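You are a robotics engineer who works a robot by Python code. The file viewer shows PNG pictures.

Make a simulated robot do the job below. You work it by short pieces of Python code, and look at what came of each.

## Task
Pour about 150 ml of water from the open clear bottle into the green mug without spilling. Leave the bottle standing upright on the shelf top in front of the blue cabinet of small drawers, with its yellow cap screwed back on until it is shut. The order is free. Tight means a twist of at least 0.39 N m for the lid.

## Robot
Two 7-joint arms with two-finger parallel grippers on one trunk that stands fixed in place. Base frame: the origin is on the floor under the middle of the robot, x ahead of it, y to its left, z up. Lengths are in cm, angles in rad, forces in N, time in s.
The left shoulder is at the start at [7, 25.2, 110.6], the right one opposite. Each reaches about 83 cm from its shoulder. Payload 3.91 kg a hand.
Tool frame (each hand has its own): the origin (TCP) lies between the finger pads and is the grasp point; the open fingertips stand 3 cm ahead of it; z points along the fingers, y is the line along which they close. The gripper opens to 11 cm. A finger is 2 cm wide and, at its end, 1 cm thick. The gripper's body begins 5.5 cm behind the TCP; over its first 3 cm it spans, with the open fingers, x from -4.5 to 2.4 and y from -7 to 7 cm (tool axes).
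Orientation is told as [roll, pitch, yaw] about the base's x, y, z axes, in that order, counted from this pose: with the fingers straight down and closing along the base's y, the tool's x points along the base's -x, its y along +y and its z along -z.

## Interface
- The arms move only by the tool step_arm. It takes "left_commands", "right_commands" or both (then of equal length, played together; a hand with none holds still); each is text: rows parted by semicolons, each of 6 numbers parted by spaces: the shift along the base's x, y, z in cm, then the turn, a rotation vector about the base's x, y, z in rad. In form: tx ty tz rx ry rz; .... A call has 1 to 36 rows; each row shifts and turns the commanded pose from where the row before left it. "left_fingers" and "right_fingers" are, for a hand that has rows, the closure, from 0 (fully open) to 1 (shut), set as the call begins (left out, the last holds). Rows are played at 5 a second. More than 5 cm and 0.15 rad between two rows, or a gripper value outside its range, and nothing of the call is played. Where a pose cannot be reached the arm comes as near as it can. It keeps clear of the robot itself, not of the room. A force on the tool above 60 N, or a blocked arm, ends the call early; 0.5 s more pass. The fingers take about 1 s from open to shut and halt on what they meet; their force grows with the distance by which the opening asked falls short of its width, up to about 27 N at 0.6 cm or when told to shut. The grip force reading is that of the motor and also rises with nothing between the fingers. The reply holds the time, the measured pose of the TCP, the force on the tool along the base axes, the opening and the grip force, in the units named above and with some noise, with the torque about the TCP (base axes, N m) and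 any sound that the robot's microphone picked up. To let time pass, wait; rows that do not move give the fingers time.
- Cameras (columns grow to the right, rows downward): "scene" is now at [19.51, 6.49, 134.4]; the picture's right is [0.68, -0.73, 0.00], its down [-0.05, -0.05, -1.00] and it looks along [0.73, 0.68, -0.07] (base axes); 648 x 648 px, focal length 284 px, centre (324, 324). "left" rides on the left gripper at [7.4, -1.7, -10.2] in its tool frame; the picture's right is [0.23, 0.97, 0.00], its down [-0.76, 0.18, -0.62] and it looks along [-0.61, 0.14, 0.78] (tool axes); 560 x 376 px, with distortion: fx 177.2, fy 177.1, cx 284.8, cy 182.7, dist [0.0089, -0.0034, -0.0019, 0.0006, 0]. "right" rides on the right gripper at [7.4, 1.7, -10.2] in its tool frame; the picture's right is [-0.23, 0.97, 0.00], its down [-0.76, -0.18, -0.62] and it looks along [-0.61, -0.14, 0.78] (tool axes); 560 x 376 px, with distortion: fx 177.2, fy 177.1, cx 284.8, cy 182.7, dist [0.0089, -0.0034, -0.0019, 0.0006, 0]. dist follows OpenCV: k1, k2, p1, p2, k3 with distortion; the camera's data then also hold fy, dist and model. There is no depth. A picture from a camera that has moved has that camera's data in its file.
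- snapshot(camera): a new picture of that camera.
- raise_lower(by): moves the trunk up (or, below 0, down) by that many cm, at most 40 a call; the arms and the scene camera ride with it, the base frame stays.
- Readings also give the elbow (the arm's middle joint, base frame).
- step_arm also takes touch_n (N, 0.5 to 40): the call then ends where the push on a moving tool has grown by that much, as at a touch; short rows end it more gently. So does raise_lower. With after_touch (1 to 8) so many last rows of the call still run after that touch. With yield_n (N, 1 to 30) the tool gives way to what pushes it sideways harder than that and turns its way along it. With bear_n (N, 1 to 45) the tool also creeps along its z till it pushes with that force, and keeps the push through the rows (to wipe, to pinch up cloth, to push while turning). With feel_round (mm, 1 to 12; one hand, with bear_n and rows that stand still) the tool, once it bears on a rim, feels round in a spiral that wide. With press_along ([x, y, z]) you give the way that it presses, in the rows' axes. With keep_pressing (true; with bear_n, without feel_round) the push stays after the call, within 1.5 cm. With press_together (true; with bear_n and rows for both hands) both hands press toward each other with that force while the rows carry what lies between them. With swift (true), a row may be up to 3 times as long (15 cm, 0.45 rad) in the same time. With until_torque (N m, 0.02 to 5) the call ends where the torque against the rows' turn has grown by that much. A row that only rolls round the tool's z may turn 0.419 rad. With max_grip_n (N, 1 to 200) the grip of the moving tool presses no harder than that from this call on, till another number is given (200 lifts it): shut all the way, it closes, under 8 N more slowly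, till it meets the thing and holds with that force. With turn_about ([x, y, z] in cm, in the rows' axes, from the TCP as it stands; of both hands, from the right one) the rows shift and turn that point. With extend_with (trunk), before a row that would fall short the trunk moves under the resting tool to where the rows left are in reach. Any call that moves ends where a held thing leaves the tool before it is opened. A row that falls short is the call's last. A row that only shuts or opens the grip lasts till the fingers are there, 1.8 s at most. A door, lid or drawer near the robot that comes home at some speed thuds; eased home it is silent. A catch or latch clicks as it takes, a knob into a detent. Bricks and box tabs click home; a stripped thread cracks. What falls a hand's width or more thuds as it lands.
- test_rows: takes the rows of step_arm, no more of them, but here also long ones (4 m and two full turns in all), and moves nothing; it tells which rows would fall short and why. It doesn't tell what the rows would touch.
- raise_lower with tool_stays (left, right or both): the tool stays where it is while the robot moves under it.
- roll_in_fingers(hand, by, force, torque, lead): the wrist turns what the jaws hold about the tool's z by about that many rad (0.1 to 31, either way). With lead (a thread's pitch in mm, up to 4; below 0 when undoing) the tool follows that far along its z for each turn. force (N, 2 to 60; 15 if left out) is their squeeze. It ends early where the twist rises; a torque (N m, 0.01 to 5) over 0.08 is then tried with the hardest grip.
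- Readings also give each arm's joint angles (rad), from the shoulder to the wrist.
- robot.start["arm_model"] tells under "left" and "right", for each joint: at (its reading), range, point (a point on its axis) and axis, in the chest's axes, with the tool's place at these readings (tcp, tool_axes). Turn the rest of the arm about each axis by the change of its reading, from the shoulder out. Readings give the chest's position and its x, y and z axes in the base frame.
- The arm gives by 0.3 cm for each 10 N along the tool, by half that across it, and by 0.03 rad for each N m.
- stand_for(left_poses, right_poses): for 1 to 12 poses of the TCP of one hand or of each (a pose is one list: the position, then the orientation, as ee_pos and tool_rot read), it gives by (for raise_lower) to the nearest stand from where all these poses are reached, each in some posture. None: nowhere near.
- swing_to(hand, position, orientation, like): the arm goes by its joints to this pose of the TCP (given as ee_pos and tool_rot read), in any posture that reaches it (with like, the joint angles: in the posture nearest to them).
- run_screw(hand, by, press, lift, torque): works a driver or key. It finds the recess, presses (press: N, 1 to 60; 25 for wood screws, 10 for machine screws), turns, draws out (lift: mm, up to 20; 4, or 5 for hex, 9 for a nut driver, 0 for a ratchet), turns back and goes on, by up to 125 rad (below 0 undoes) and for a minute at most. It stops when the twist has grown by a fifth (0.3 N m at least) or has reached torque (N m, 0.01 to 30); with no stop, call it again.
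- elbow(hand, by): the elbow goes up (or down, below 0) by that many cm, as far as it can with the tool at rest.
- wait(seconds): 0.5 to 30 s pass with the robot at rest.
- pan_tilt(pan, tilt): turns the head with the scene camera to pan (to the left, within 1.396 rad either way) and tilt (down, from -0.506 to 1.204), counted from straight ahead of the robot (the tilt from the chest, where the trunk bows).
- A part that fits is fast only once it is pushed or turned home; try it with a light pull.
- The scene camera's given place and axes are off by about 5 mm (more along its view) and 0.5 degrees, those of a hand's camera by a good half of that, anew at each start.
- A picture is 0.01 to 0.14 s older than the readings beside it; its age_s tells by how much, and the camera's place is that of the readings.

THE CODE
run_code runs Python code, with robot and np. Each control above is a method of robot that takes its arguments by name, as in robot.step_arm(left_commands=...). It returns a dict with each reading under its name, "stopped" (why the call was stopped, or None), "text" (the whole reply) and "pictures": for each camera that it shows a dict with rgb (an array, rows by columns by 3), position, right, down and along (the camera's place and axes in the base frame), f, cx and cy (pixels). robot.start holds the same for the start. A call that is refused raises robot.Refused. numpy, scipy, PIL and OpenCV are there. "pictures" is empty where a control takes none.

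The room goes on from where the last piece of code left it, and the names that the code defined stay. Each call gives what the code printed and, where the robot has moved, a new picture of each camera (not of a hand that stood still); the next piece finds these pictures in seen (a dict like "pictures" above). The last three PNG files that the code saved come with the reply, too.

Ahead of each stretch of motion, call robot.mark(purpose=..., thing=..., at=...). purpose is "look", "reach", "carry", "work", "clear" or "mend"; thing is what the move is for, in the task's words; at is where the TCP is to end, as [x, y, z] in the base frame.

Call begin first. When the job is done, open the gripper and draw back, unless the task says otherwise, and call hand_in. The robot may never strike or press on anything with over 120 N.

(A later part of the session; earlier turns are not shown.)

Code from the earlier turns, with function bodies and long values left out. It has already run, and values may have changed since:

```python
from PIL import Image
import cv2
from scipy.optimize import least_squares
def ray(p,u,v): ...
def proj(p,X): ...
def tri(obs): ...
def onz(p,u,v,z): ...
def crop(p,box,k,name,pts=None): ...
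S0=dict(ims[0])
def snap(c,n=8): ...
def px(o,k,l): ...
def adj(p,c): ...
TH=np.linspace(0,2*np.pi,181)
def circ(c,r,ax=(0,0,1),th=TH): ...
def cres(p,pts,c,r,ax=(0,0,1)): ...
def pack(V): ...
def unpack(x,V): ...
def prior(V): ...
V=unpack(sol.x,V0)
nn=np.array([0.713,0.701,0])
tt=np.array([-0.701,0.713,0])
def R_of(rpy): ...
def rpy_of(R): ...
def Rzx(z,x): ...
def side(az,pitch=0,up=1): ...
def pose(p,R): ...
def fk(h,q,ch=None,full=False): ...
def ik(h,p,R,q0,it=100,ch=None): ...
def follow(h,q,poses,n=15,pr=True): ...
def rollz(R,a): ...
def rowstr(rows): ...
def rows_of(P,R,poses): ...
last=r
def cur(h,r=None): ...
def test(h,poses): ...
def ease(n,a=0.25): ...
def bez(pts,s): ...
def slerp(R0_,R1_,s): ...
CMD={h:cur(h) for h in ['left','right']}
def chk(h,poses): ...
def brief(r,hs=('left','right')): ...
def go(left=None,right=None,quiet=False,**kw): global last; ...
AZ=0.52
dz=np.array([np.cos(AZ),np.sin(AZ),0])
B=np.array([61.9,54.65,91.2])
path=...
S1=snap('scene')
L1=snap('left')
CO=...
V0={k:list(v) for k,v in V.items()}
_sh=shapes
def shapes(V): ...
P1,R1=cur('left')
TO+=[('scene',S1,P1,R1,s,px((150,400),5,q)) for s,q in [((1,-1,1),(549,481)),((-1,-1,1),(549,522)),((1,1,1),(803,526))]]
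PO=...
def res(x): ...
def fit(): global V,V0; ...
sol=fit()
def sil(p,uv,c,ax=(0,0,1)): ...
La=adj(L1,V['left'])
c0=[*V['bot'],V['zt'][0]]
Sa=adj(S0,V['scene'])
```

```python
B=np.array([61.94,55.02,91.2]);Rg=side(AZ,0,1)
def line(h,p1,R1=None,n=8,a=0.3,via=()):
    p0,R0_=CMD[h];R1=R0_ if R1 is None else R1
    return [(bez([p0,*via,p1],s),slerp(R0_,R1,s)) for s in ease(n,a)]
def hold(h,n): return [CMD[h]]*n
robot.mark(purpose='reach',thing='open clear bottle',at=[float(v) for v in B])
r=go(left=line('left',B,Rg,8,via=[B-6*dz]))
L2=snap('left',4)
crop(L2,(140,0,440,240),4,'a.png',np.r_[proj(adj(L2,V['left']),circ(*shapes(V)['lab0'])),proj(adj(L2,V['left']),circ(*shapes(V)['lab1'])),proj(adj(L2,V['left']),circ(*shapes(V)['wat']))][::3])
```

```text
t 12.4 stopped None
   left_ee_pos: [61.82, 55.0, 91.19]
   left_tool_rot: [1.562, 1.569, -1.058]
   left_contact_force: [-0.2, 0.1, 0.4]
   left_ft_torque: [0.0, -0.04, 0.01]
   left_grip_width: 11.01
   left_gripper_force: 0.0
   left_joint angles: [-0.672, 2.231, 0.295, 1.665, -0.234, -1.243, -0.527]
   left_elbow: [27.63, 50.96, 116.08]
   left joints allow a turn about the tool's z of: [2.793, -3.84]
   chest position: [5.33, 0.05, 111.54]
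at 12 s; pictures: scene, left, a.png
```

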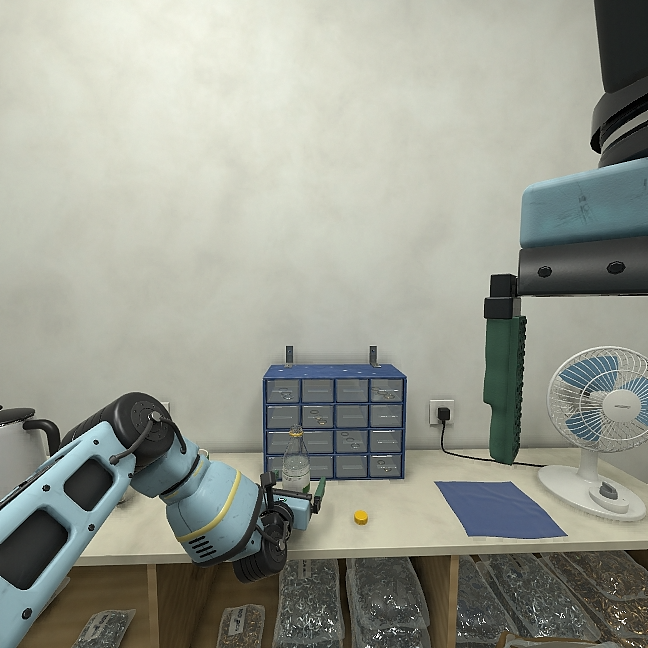

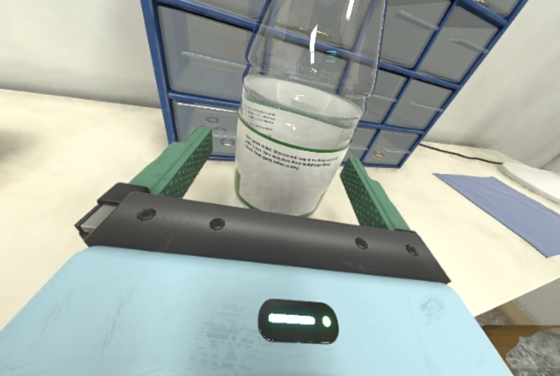

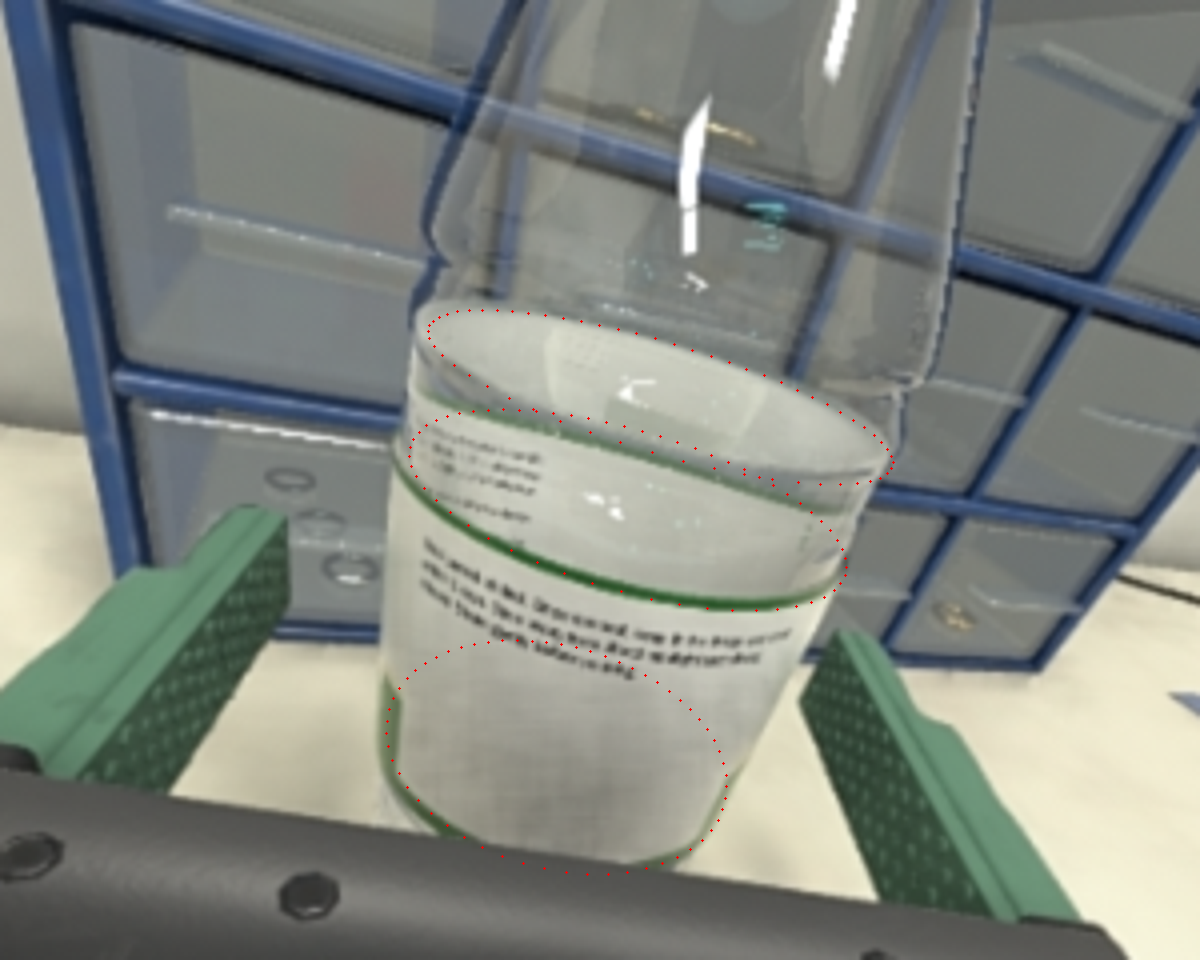

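```python
r=go(left=hold('left',1),left_fingers=1,max_grip_n=22)
CO+=[('left',L2,'lab1',px((140,0),4,[(400,470),(450,520),(520,556),(620,588),(720,605),(800,600),(835,580),(440,405),(560,433),(680,463),(800,503)])),
('left',L2,'lab0',px((140,0),4,[(392,780),(420,812),(450,832),(670,858),(705,835)])),
('left',L2,'wat',px((140,0),4,[(417,320),(450,302),(560,315),(700,350),(820,400),(888,455),(830,474),(720,462),(600,428),(490,382)]))]
sol=fit()
La=adj(L2,V['left']);c0=[*V['bot'],V['zt'][0]]
for q in [(505,0),(460,95),(425,180),(419,230),(430,262),(410,310),(392,450),(378,680),(992,0),(975,150),(955,290),(940,360),(905,400),(900,450),(838,585),(735,775)]:
    print(q,sil(La,px((140,0),4,q),c0))
```

```text
t 14.3 stopped None
   left_ee_pos: [61.84, 54.98, 91.2]
   left_tool_rot: [0.361, 1.57, -2.259]
   left_contact_force: [-0.2, 0.9, 0.0]
   left_mean force: [0.03, -0.04, 0.03]
   left_ft_torque: [-0.03, -0.02, -0.05]
   left_grip_width: 6.11
   left_gripper_force: 20.8
   left_joint angles: [-0.672, 2.231, 0.295, 1.665, -0.234, -1.241, -0.527]
   left_elbow: [27.6, 50.66, 115.77]
   left joints allow a turn about the tool's z of: [2.793, -3.84]
   chest position: [5.33, 0.05, 111.54]
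67.01771516151878
zt [83.947] [0.128]
mug [48.409 81.239] [0.116 0.178]
mh [9.453] [0.061]
mr [3.76] [0.034]
mrb [3.707] [0.07]
bot [61.76  55.009] [0.11  0.068]
br [3.223] [0.039]
l0 [6.52] [0.089]
l1 [11.239] [0.091]
rh [20.158] [0.122]
rr [1.604] [0.07]
bbr [3.003] [0.079]
cap [70.569 42.43  85.369] [0.261 0.148 0.244]
scene [-0.12   0.22  -0.428 -0.002 -0.002 -0.006] [0.231 0.243 0.244 0.003 0.003 0.003]
left [ 0.092 -0.007  0.071 -0.007  0.004 -0.001] [0.051 0.046 0.108 0.002 0.002 0.002]
right [ 0.137 -0.163  0.068  0.003  0.005 -0.007] [0.226 0.245 0.247 0.003 0.003 0.004]
wh [12.731] [0.093]
wr [3.09] [0.028]
tip [0.954 5.581 2.83 ] [0.031 0.052 0.075]
(505, 0) (np.float64(15.64), np.float64(2.51))
(460, 95) (np.float64(14.85), np.float64(2.85))
(425, 180) (np.float64(14.08), np.float64(3.13))
(419, 230) (np.float64(13.63), np.float64(3.15))
(430, 262) (np.float64(13.35), np.float64(3.0))
(410, 310) (np.float64(12.84), np.float64(3.18))
(392, 450) (np.float64(11.19), np.float64(3.27))
(378, 680) (np.float64(7.42), np.float64(3.24))
(992, 0) (np.float64(16.63), np.float64(2.08))
(975, 150) (np.float64(15.61), np.float64(2.51))
(955, 290) (np.float64(14.51), np.float64(2.93))
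(940, 360) (np.float64(13.88), np.float64(3.12))
(905, 400) (np.float64(13.4), np.float64(2.97))
(900, 450) (np.float64(12.9), np.float64(3.18))
(838, 585) (np.float64(11.12), np.float64(3.26))
(735, 775) (np.float64(7.5), np.float64(3.19))
at 14 s; pictures: scene, left
```

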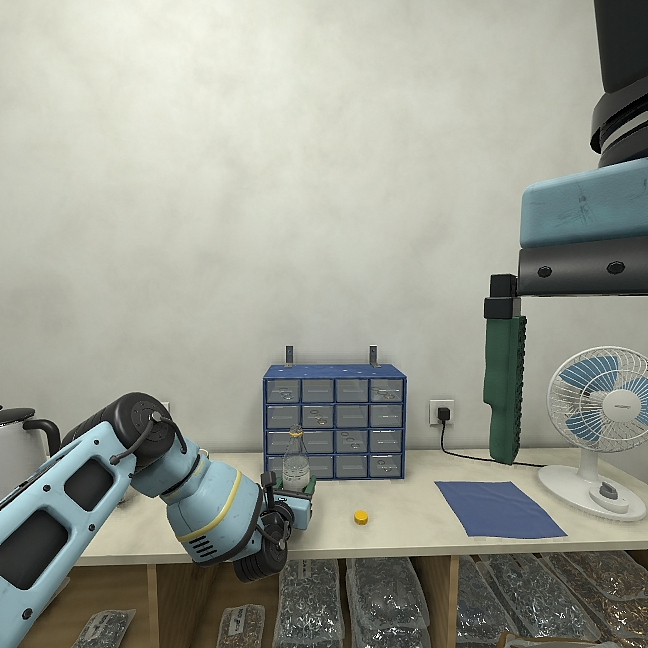

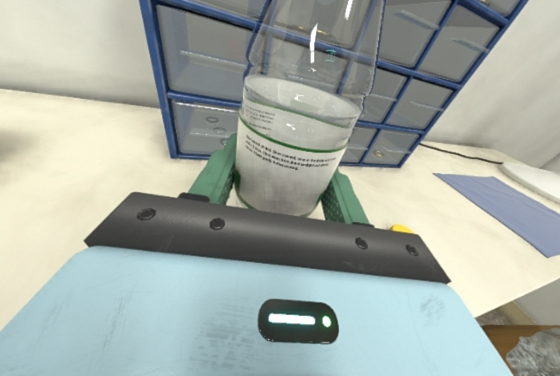

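```python
H=21.45
ph=[0,0.5,1,4.5,7,13,13.8,14.65,15.6,16.6,17.3,18.8,19.7,19.8,20.4,20.5,H];pr=np.array([2.6,3.0,3.08,3.14,3.17,3.17,3.13,2.9,2.51,2.09,1.85,1.3,1.25,1.65,1.6,1.38,1.35])
hs=np.arange(0.2,H,0.02);rin=np.interp(hs,ph,pr)-0.06;rin[hs>19.0]=1.1
def vol(th,head=0,rl=1.1):
    # liquid below lip level(+head); u toward the low side
    u=((hs-H)*np.cos(th)+rl*np.sin(th)-head)/np.sin(th);c=np.clip(u/rin,-1,1)
    return (rin**2*(np.arccos(c)-c*np.sqrt(1-c*c))).sum()*0.02
print('total',(np.pi*rin**2).sum()*.02,'now',(np.pi*rin[hs<12.77]**2).sum()*.02)
for d in range(66,92,1): print(d,[round(vol(np.radians(d),h)) for h in (0,0.2,0.5,1.0)])
MUG=np.array([48.55,81.4,93.38]);ZT=83.9;HG=91.2-ZT
pd=np.array([-np.sin(AZ),np.cos(AZ),0])
LIP=np.array([H-HG,-1.15,0.0])
def pour_pose(deg,back,up):
    R=rollz(Rg,-np.radians(deg));return (MUG-back*pd+[0,0,up]-R@LIP,R)
def clear(P,R):
    pts=np.concatenate([circ([h-HG,0,0],np.interp(h,ph,pr),(1,0,0),TH[::5]) for h in np.arange(0,H+.01,0.15)])@R.T+P
    rho=np.hypot(*(pts[:,:2]-MUG[:2]).T);dm=np.hypot(np.maximum(np.abs(rho-3.78)-0.2,0),np.maximum(pts[:,2]-MUG[2],0)).min()
    body=np.array([[x,y,z] for x in(-4.5,2.4) for y in(-7,7) for z in(-5.5,-9)])@R.T+P
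    cam=P+R@[8.2,-1.9,-11.2]
    return dict(mug=round(dm,1),bot_z=round(pts[:,2].min()-ZT,1),body_z=round(body[:,2].min()-ZT,1),cab=round(95-(pts[pts@tt<7]@nn).max(),1),cam=round(np.hypot(*(cam-MUG)[:2]),1))
for a in [(60,2.5,7.5),(66,1.5,5.5),(70,1.2,4.5),(75,1.2,3.5),(80,1.2,2.7),(85,1.2,2.3)]:
    P,R=pour_pose(*a);print(a,P,clear(P,R))
```

```text
total 494.8189721649775 now 374.52844723690606
66 [473, 479, 486, 493]
67 [470, 476, 484, 493]
68 [466, 473, 482, 492]
69 [462, 470, 479, 491]
70 [458, 466, 476, 489]
71 [452, 461, 473, 487]
72 [446, 456, 468, 485]
73 [440, 450, 464, 482]
74 [432, 443, 458, 478]
75 [423, 435, 452, 474]
76 [413, 426, 444, 469]
77 [401, 416, 436, 463]
78 [387, 403, 425, 456]
79 [371, 389, 413, 448]
80 [353, 372, 399, 438]
81 [332, 352, 381, 425]
82 [311, 331, 362, 409]
83 [289, 310, 341, 391]
84 [266, 287, 319, 371]
85 [243, 264, 297, 350]
86 [220, 241, 274, 328]
87 [197, 218, 251, 306]
88 [174, 195, 227, 283]
89 [151, 172, 204, 260]
90 [129, 149, 181, 236]
91 [108, 128, 159, 213]
(60, 2.5, 7.5) [56.167 68.097 94.801] {'mug': np.float64(4.4), 'bot_z': np.float64(4.9), 'body_z': np.float64(2.6), 'cab': np.float64(4.6), 'cam': np.float64(13.4)}
(66, 1.5, 5.5) [55.951 68.474 94.175] {'mug': np.float64(3.0), 'bot_z': np.float64(4.8), 'body_z': np.float64(2.1), 'cab': np.float64(4.6), 'cam': np.float64(13.0)}
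(70, 1.2, 4.5) [55.949 68.478 94.121] {'mug': np.float64(2.4), 'bot_z': np.float64(5.1), 'body_z': np.float64(2.1), 'cab': np.float64(4.6), 'cam': np.float64(13.0)}
(75, 1.2, 3.5) [56.085 68.239 94.329] {'mug': np.float64(2.0), 'bot_z': np.float64(5.8), 'body_z': np.float64(2.5), 'cab': np.float64(4.5), 'cam': np.float64(13.1)}
(80, 1.2, 2.7) [56.17  68.092 94.755] {'mug': np.float64(1.7), 'bot_z': np.float64(6.7), 'body_z': np.float64(3.2), 'cab': np.float64(4.5), 'cam': np.float64(13.2)}
(85, 1.2, 2.3) [56.2   68.039 95.592] {'mug': np.float64(1.7), 'bot_z': np.float64(8.1), 'body_z': np.float64(4.3), 'cab': np.float64(4.6), 'cam': np.float64(13.2)}
at 14 s; pictures: none, as the robot has not moved
```

```python
Pe,Re=pour_pose(62,2.1,7.5);P0_=CMD['left'][0]
def sstep(x): x=np.clip(x,0,1);return x*x*(3-2*x)
path=[]
for s in ease(20,0.3):
    w=np.clip((s-0.1)/0.9,0,1);w=w**1.3
    path.append((bez([P0_,P0_+[0,0,6],Pe-5*pd+[0,0,0.7],Pe],s),rollz(Rg,-np.radians(62)*w)))
chk('left',path)
print([(clear(*p)['bot_z'],clear(*p)['body_z']) for p in path[::2]])
robot.mark(purpose='carry',thing='open clear bottle',at=[float(v) for v in Pe])
r=go(left=path)
def weigh(t,h='left'):
    global last
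    r=robot.wait(seconds=t);last=r;print('t',r['time'],'mean',r[h+'_mean force'],r[h+'_ft_torque'],[l for l in r['text'].split('\n') if not l.startswith(('left','right','time','trunk','chest','head'))]);return r
r=weigh(6)
S3=snap('scene');L3=snap('left',4)
P,R=cur('left')
Sa=adj(S3,V['scene'])
crop(S3,(150,410,330,560),7,'a.png',np.r_[proj(Sa,circ([H-HG,0,0],1.35,(1,0,0))@R.T+P)[::8],proj(Sa,circ([20.2-HG,0,0],1.6,(1,0,0))@R.T+P)[::8],proj(Sa,circ(MUG,3.78))[::5]])
```

```text
left 20 max 1.23 0.092 every row is in reach
[(np.float64(0.3), np.float64(3.1)), (np.float64(1.3), np.float64(4.1)), (np.float64(2.5), np.float64(5.1)), (np.float64(3.4), np.float64(5.4)), (np.float64(3.9), np.float64(5.3)), (np.float64(4.2), np.float64(4.8)), (np.float64(4.5), np.float64(4.2)), (np.float64(4.8), np.float64(3.6)), (np.float64(5.2), np.float64(3.2)), (np.float64(5.5), np.float64(3.1))]
t 18.7 stopped None
   left_ee_pos: [56.17, 68.37, 95.27]
   left_tool_rot: [1.571, 0.492, -1.051]
   left_contact_force: [0.6, -0.3, -4.6]
   left_ft_torque: [0.05, -0.02, -0.02]
   left_grip_width: 6.1
   left_gripper_force: 20.9
   left_joint angles: [-0.489, 1.71, 0.44, 1.578, -0.579, -0.798, 0.351]
   left_elbow: [13.59, 57.96, 111.64]
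   left joints allow a turn about the tool's z of: [4.363, -2.618]
   chest position: [5.36, 0.08, 111.54]
t 24.7 mean [0.04, 0.06, -3.9] [0.03, -0.01, 0.02] []
at 25 s; pictures: scene, left, a.png
```

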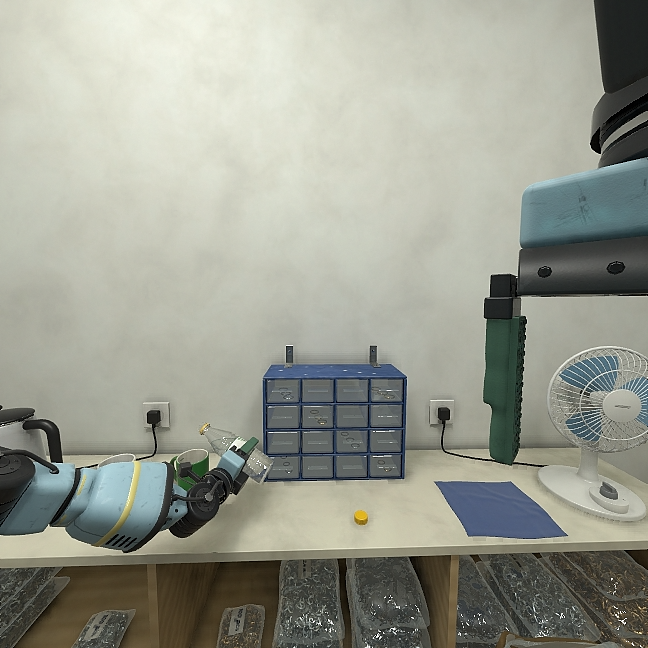

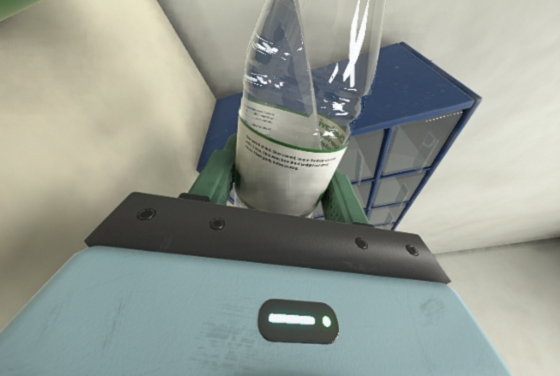

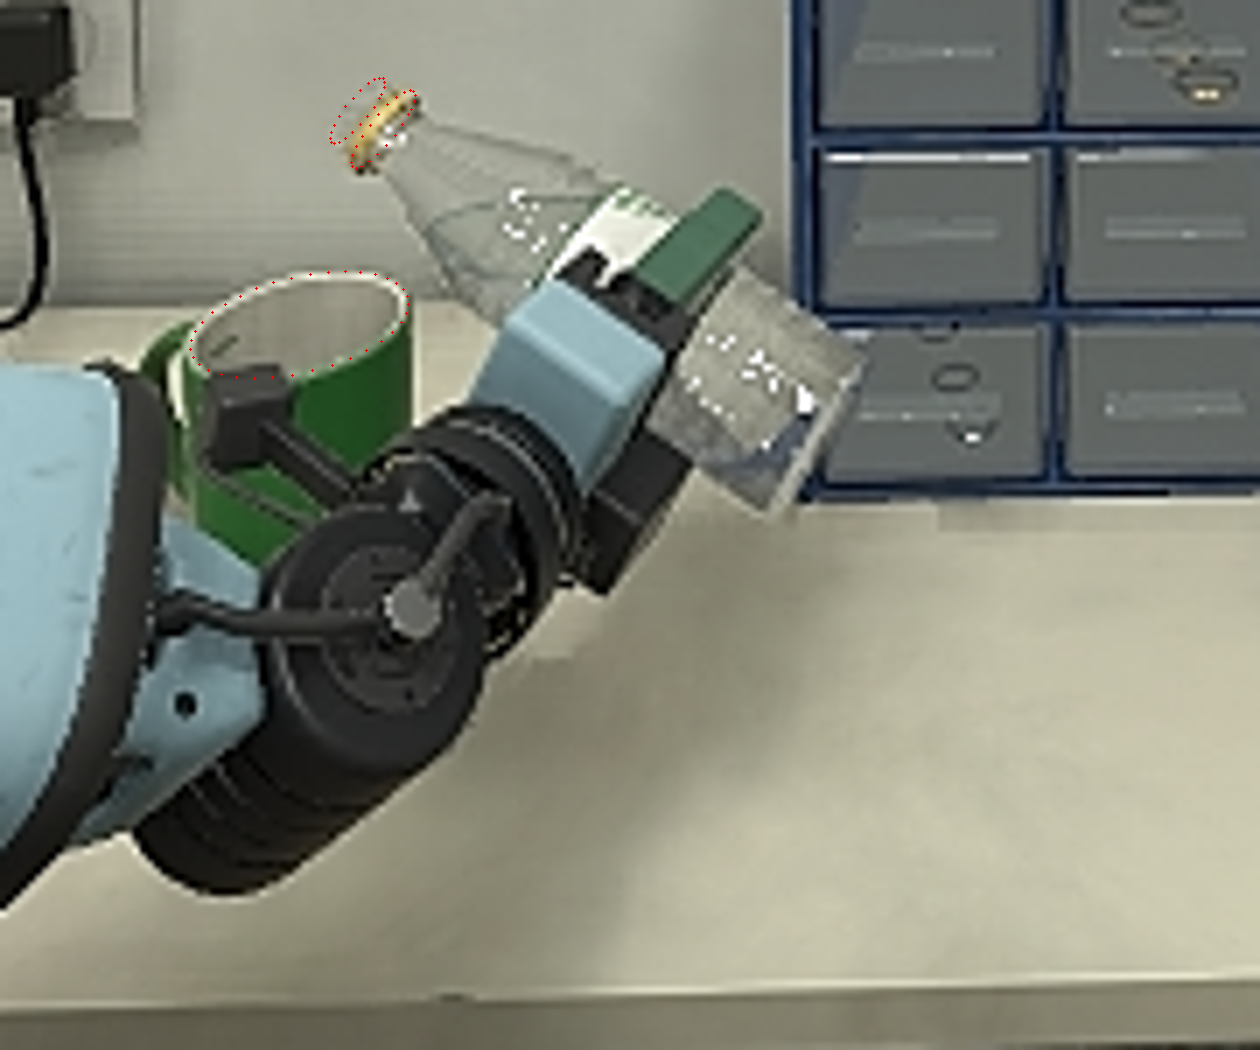

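```python
def pp(d): return pour_pose(d,np.interp(d,[62,70,76,90],[2.1,1.3,1.1,1.1]),np.interp(d,[62,70,76,80,85,90],[7.5,5.3,3.8,3.0,2.5,2.3]))
DEG=62
def tilt_to(d,n,quiet=True):
    global DEG
    r=go(left=[pp(DEG+(d-DEG)*s) for s in ease(n,0.3)],quiet=quiet);DEG=d
    print('t',r['time'],r['stopped'],r['left_ee_pos'],'tilt',np.degrees(np.arccos(cur('left')[1][2,0])).round(2),[l for l in r['text'].split('\n') if not l.startswith(('left','right','time','trunk','chest','head'))]);return r
robot.mark(purpose='work',thing='water from the open clear bottle into the green mug',at=[float(v) for v in pp(85)[0]])
r=tilt_to(76,9)
r=weigh(5)
S3=snap('scene',4);crop(S3,(160,415,280,500),10,'a.png')
```

```text
t 26.8 None [56.09, 68.34, 94.8] tilt 76.13 []
t 32.2 mean [-0.08, 0.05, -3.65] [-0.02, -0.01, -0.02] []
at 32 s; pictures: scene, left, a.png
```

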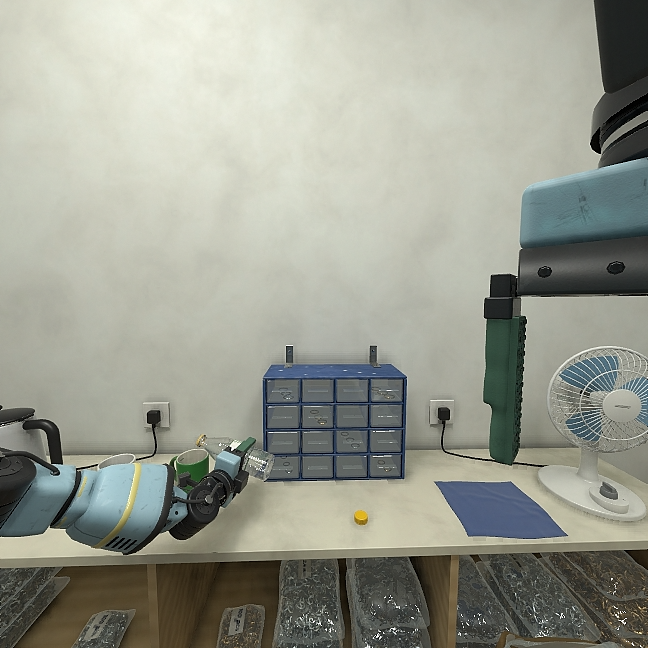

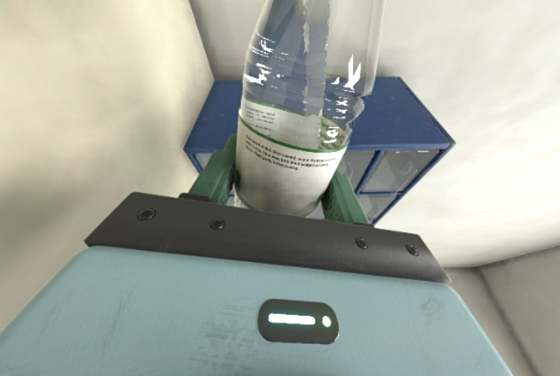

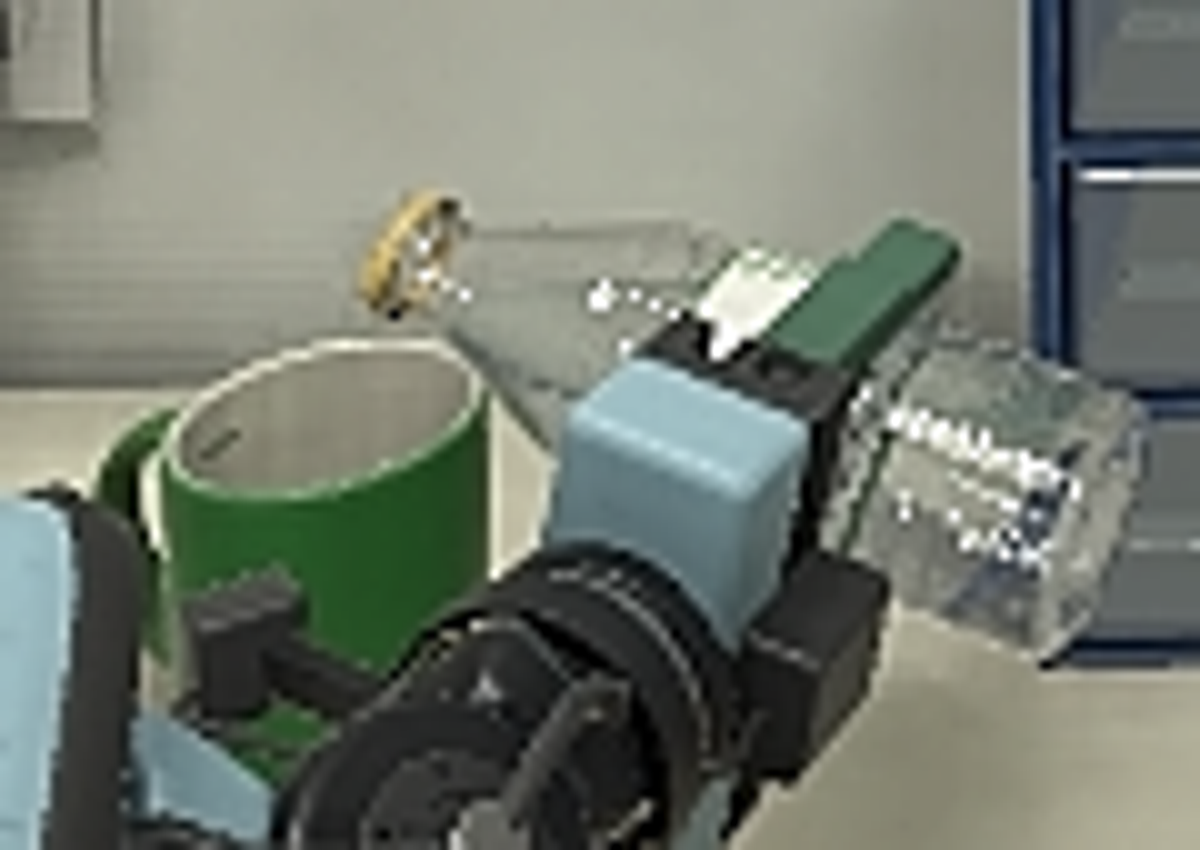

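```python
from scipy.optimize import brentq
def wline(deg,Vml,P,R):
    th=np.radians(deg);hd=brentq(lambda h:vol(th,h)-Vml,-20,5)
    u=((hs-H)*np.cos(th)+1.1*np.sin(th)-hd)/np.sin(th);m=np.abs(u)<rin
    w=np.sqrt(rin[m]**2-u[m]**2)
    return np.r_[np.c_[hs[m]-HG,-u[m],-w][::12],np.c_[hs[m]-HG,-u[m],w][::12]]@R.T+P
L4=snap('left',4);P4,R4=cur('left')
crop(L3,(220,0,400,160),6,'a.png',proj(adj(L3,V['left']),wline(61.8,375,P,R)))
crop(L4,(220,0,400,160),6,'b.png',proj(adj(L4,V['left']),wline(76.13,375,P4,R4)))
crop(L4,(220,0,400,160),6,'c.png',proj(adj(L4,V['left']),wline(76.13,350,P4,R4)))
```

```text
at 32 s; pictures: a.png, b.png, c.png
```

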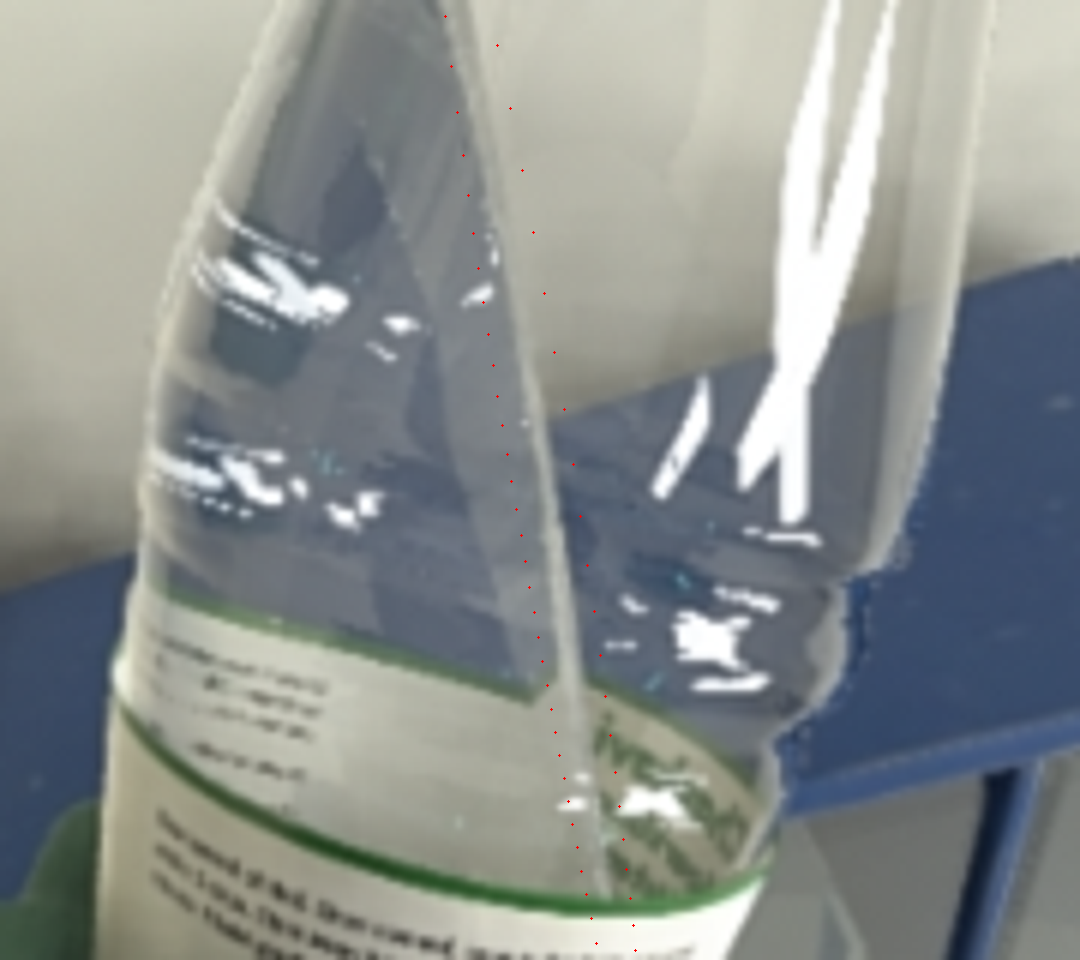

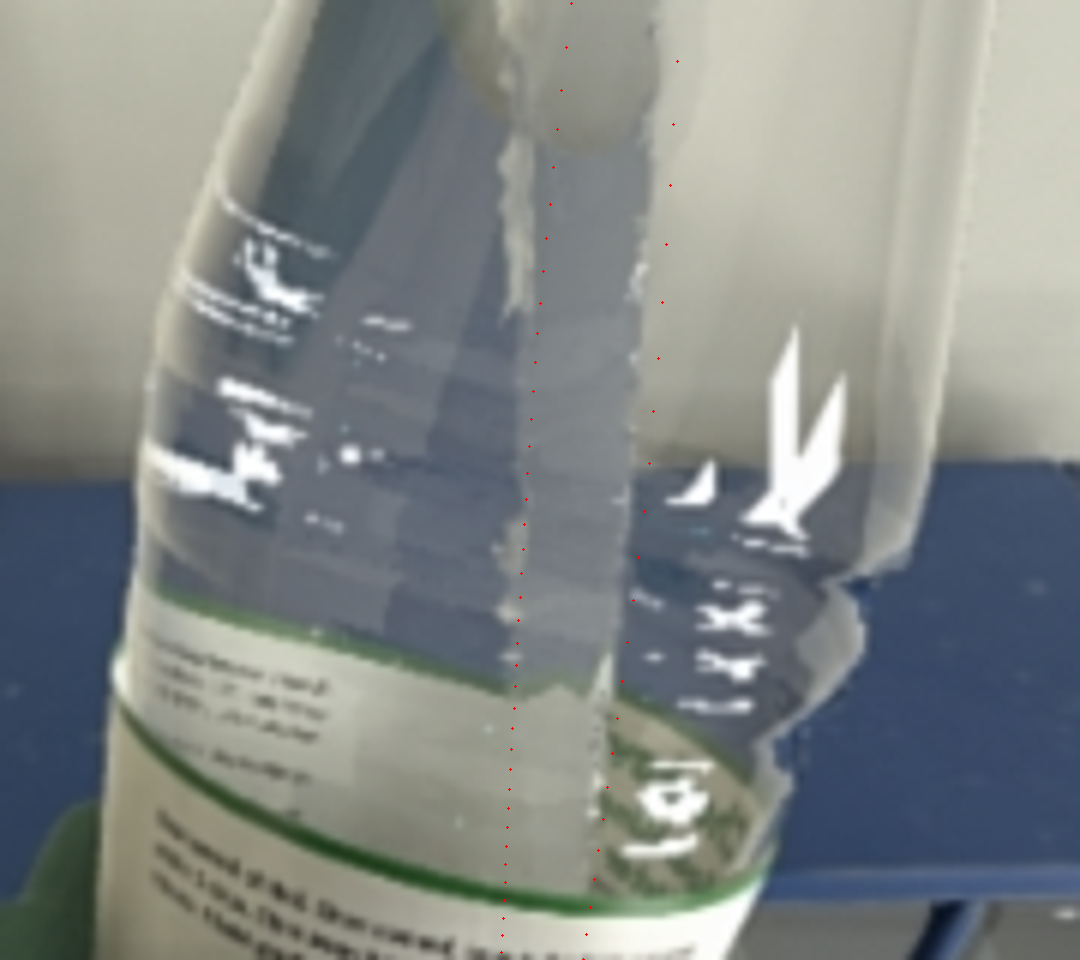

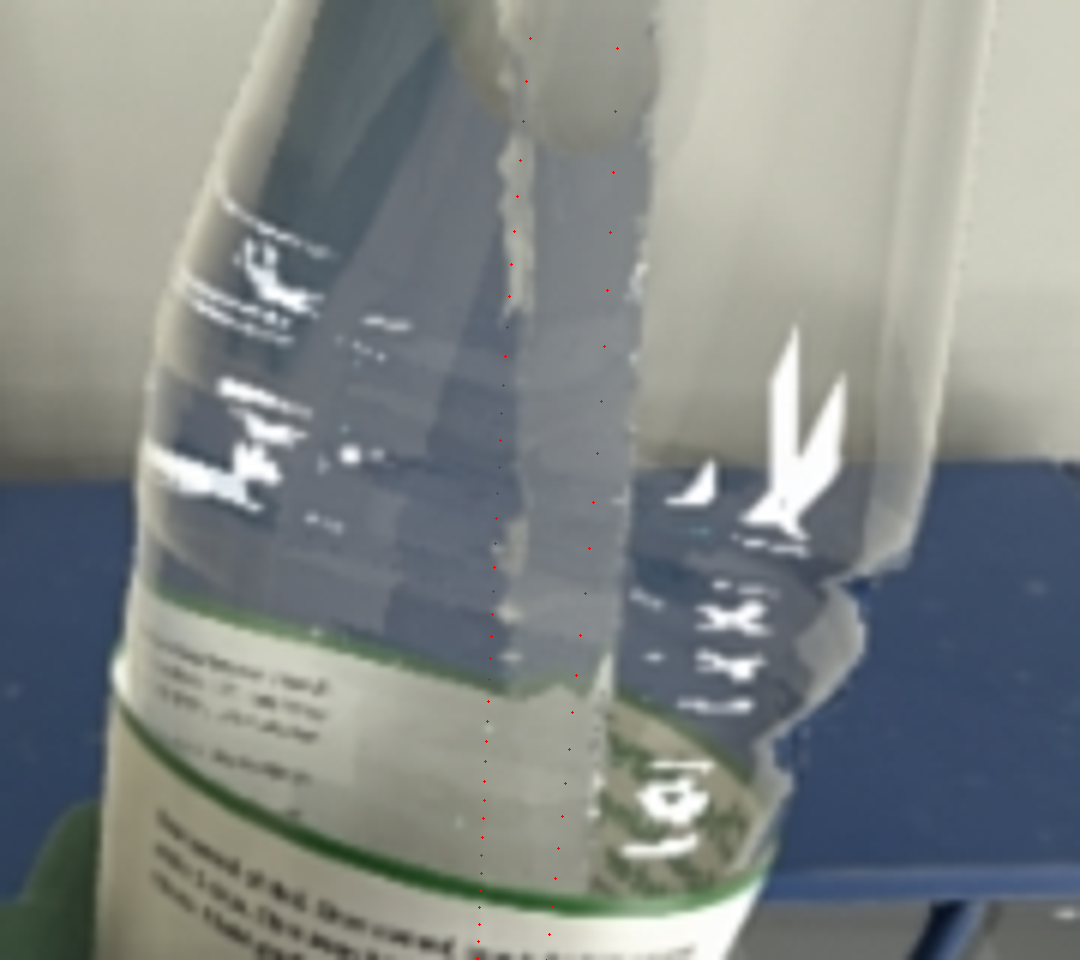

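```python
log=[]
r=tilt_to(85,14);log.append(r)
for i in range(2):
    r=go(left=hold('left',6),quiet=True);log.append(r);print(r['time'],r['left_mean force'],[l for l in r['text'].split('\n') if not l.startswith(('left','right','time','trunk','chest','head'))])
def wimg(r,vols,box=(230,0,350,150),k=5):
    p=r['pictures']['left'];P,R=cur('left',r);deg=np.degrees(np.arccos(R[2,0]))
    a=np.array(Image.fromarray(p['rgb']).crop(box).resize(((box[2]-box[0])*k,(box[3]-box[1])*k),Image.BICUBIC))
    for v in vols:
        w=wline(deg,v,P,R);w=w[:len(w)//2];w=w[((w-P)@R)[:,0]>3.9]
        uv=(proj(adj(p,V['left']),w)-box[:2])*k
        for u_,v_ in uv:
            if abs(u_)<5000 and abs(v_)<5000: cv2.circle(a,(int(u_),int(v_)),1,(255,0,0),-1)
        cv2.putText(a,str(v),(int(uv[0,0])-12,int(uv[0,1])+15),0,0.4,(255,0,0),1)
    return a
Image.fromarray(np.hstack([wimg(r,[200,250,300,350]) for r in log])).save('a.png')
Image.fromarray(np.hstack([np.array(Image.fromarray(r['pictures']['scene']['rgb']).crop((165,425,235,505)).resize((560,640),Image.BICUBIC)) for r in log])).save('b.png')
```

```text
t 35.3 None [56.16, 68.15, 95.82] tilt 85.19 []
37.2 [0.25, 0.05, -2.98] []
39.0 [0.04, -0.12, -3.13] []
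Traceback (most recent call last):
  File "code21", line 16, in <module>
    Image.fromarray(np.hstack([wimg(r,[200,250,300,350]) for r in log])).save('a.png')
                               ~~~~^^^^^^^^^^^^^^^^^^^^^
  File "code21", line 7, in wimg
    p=r['pictures']['left'];P,R=cur('left',r);deg=np.degrees(np.arccos(R[2,0]))
      ~~~~~~~~~~~~~^^^^^^^^
KeyError: 'left'
at 40 s; pictures: scene, left
```

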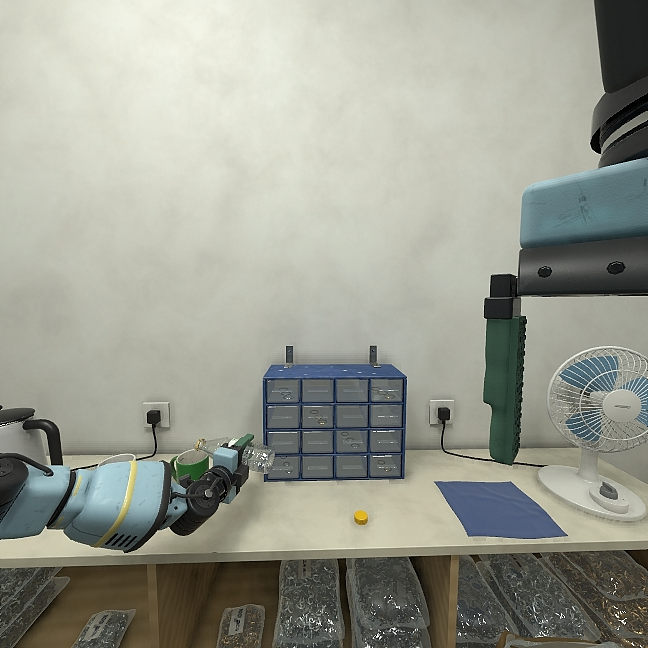

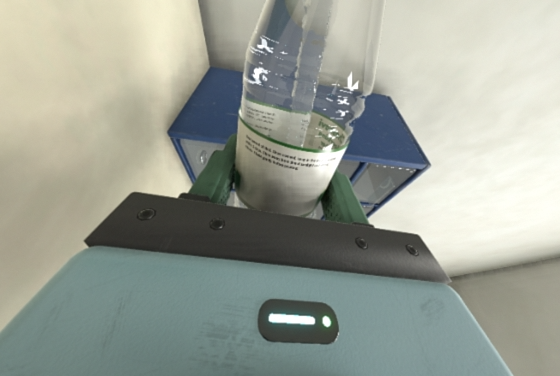

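```python
print([list(r['pictures']) for r in log])
def fake(p): d=dict(last);d['pictures']={'left':p};return d
Ln=robot.snapshot(camera='left')['pictures']['left'];Sn=robot.snapshot(camera='scene')['pictures']['scene']
rs=[r for r in log if 'left' in r['pictures']]+[fake(seen['left']),fake(Ln)]
Image.fromarray(np.hstack([wimg(r,[200,250,300,350]) for r in rs])).save('a.png')
Image.fromarray(np.hstack([np.array(Image.fromarray(p['rgb']).crop((165,425,235,505)).resize((560,640),Image.BICUBIC)) for p in [log[0]['pictures']['scene'],seen['scene'],Sn]])).save('b.png')
```

```text
[[], [], []]
Traceback (most recent call last):
  File "code22", line 7, in <module>
    Image.fromarray(np.hstack([np.array(Image.fromarray(p['rgb']).crop((165,425,235,505)).resize((560,640),Image.BICUBIC)) for p in [log[0]['pictures']['scene'],seen['scene'],Sn]])).save('b.png')
                                                                                                                                     ~~~~~~~~~~~~~~~~~~^^^^^^^^^
KeyError: 'scene'
at 45 s; pictures: a.png
```

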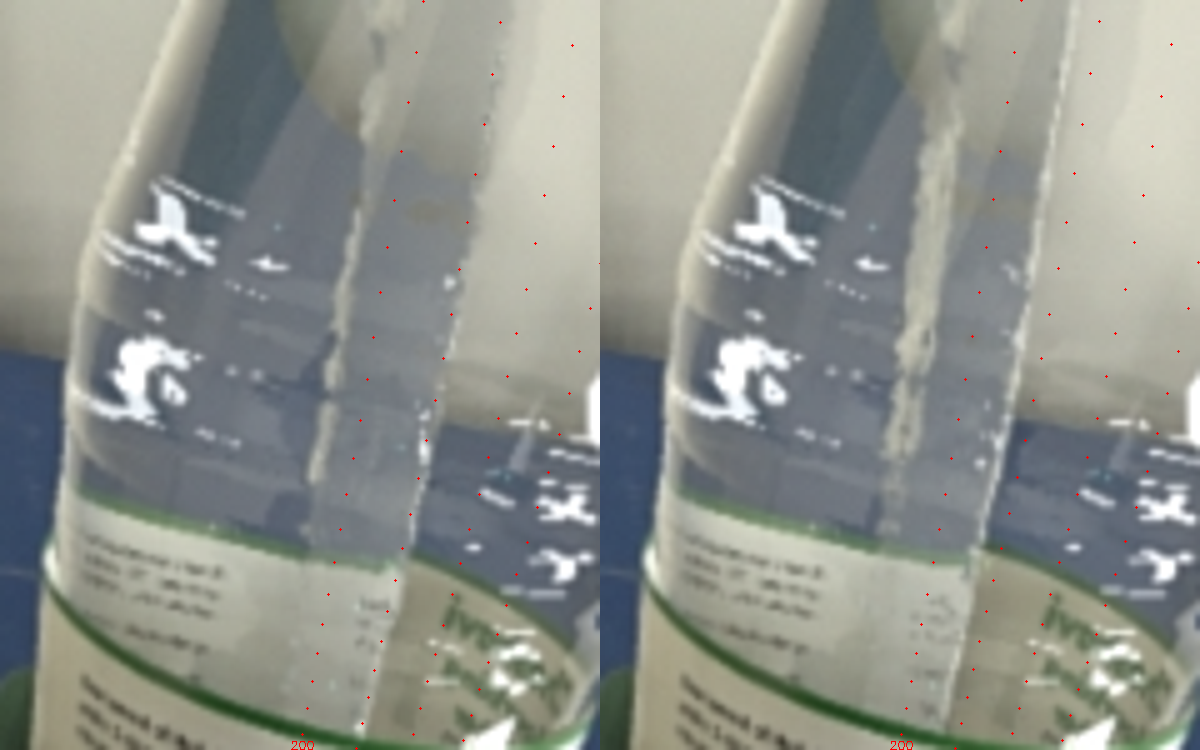

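```python
r=weigh(4)
Ln2=robot.snapshot(camera='left')['pictures']['left'];Sn2=robot.snapshot(camera='scene')['pictures']['scene']
Image.fromarray(np.hstack([wimg(fake(p),[200,225,250]) for p in (Ln,Ln2)])).save('a.png')
Image.fromarray(np.hstack([np.array(Image.fromarray(p['rgb']).crop((165,425,235,505)).resize((560,640),Image.BICUBIC)) for p in [Sn,Sn2]])).save('b.png')
```

```text
t 52.9 mean [-0.05, -0.03, -2.74] [-0.02, 0.0, -0.01] []
at 53 s; pictures: scene, a.png, b.png
```

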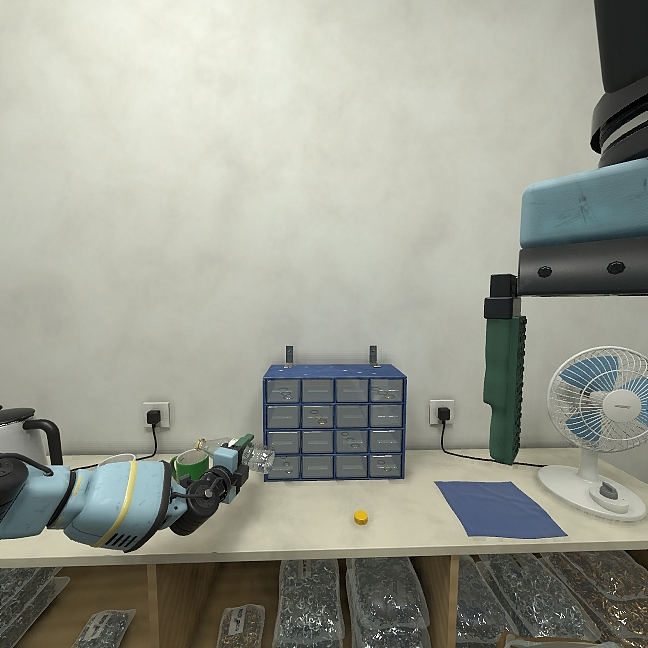

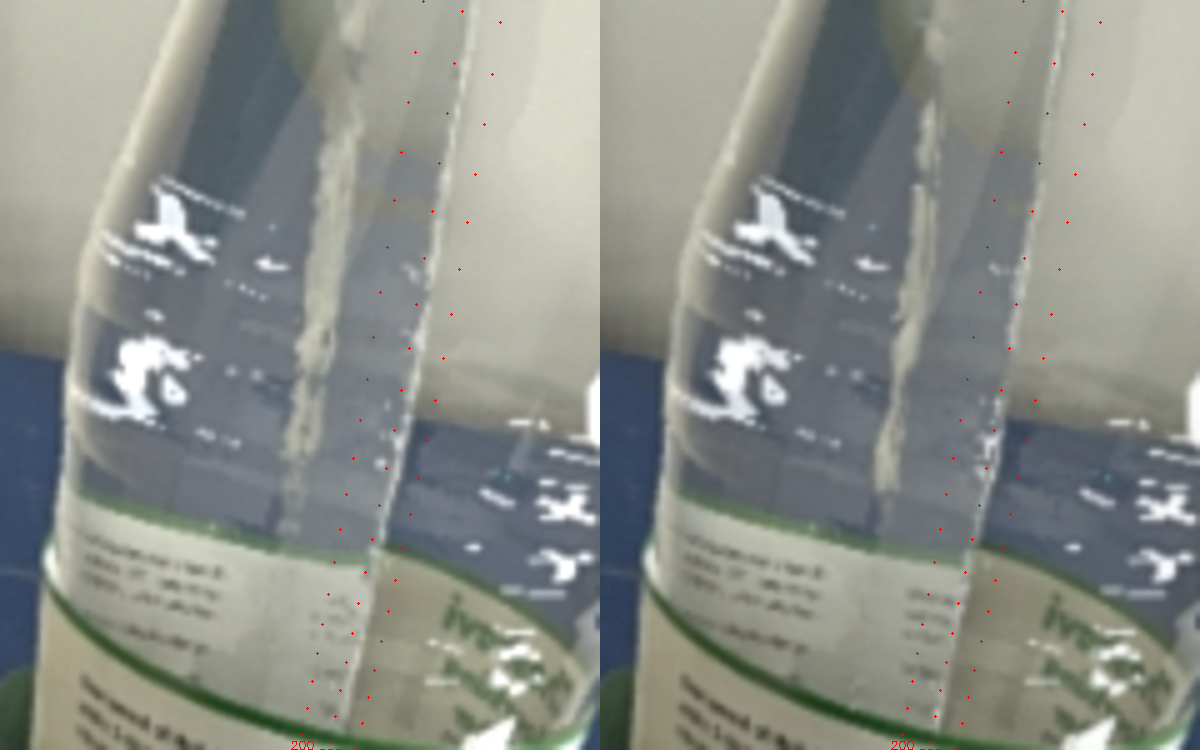

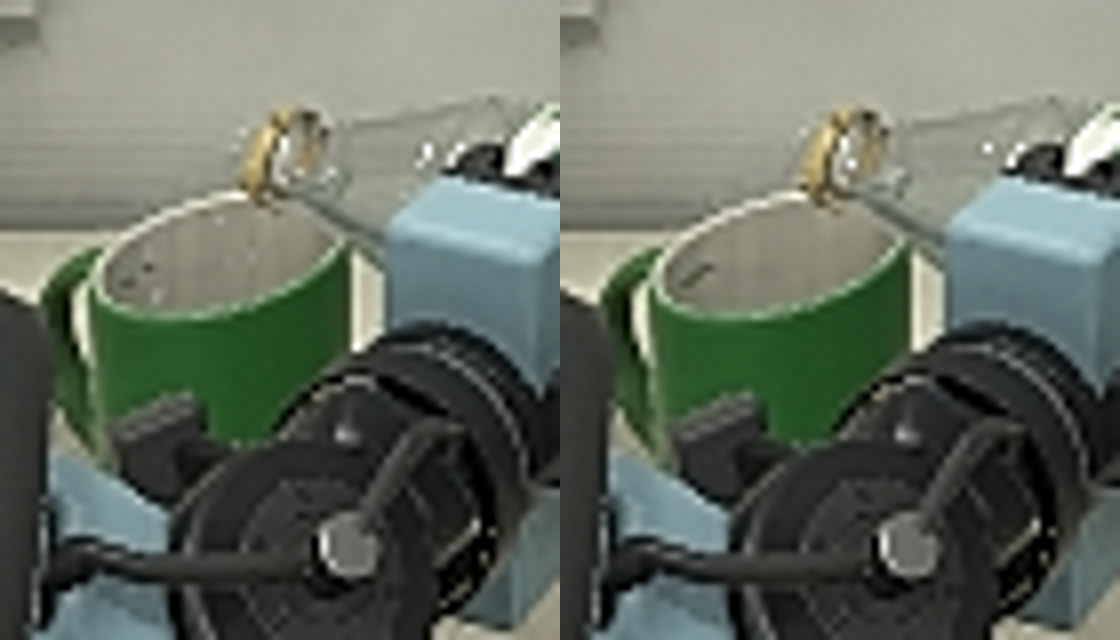

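```python
r=weigh(8);r=weigh(8)
L5=snap('left',4)
Image.fromarray(wimg(fake(L5),[200,225,250],box=(220,0,400,160),k=6)).save('a.png')
```

```text
t 60.9 mean [0.04, -0.06, -2.62] [-0.04, 0.01, 0.03] []
t 68.9 mean [0.01, -0.01, -2.69] [-0.01, -0.01, -0.06] []
at 69 s; pictures: scene, a.png
```

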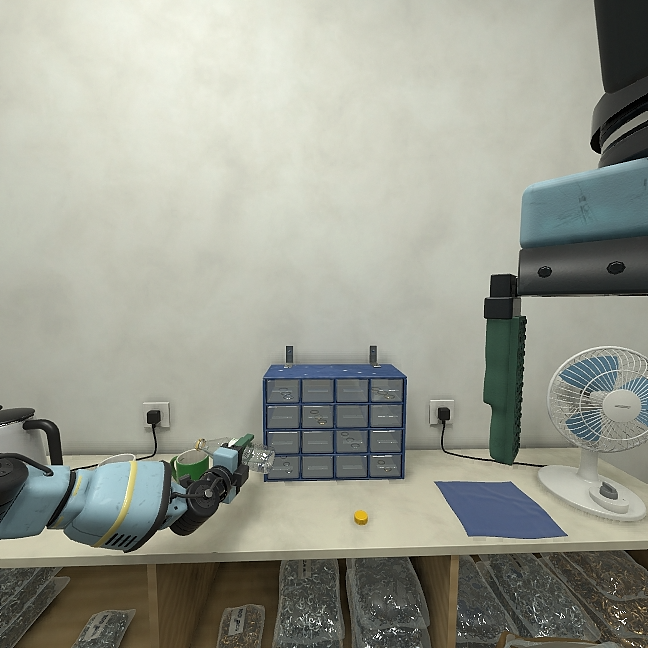

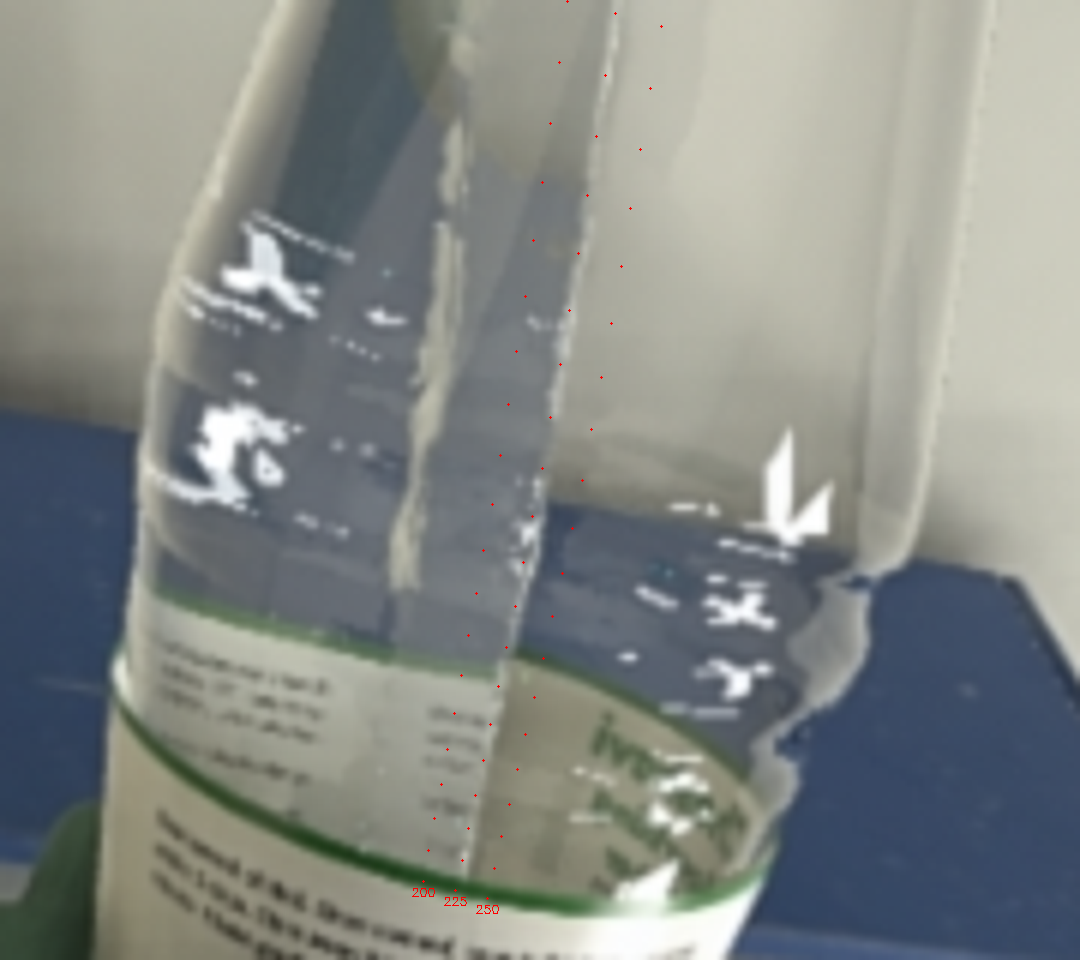

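```python
r=tilt_to(86.3,3)
r=weigh(7);r=weigh(8)
L6=snap('left',2);S6=snap('scene',2)
Image.fromarray(wimg(fake(L6),[175,200,225],box=(220,0,400,160),k=6)).save('a.png')
crop(S6,(150,415,280,520),8,'b.png')
```

```text
t 70.0 None [56.14, 68.15, 96.21] tilt 86.16 []
t 77.5 mean [0.02, -0.02, -2.5] [-0.04, -0.01, -0.02] []
t 86.0 mean [-0.04, 0.0, -2.48] [-0.02, 0.03, 0.03] []
at 86 s; pictures: scene, left, a.png, b.png
```

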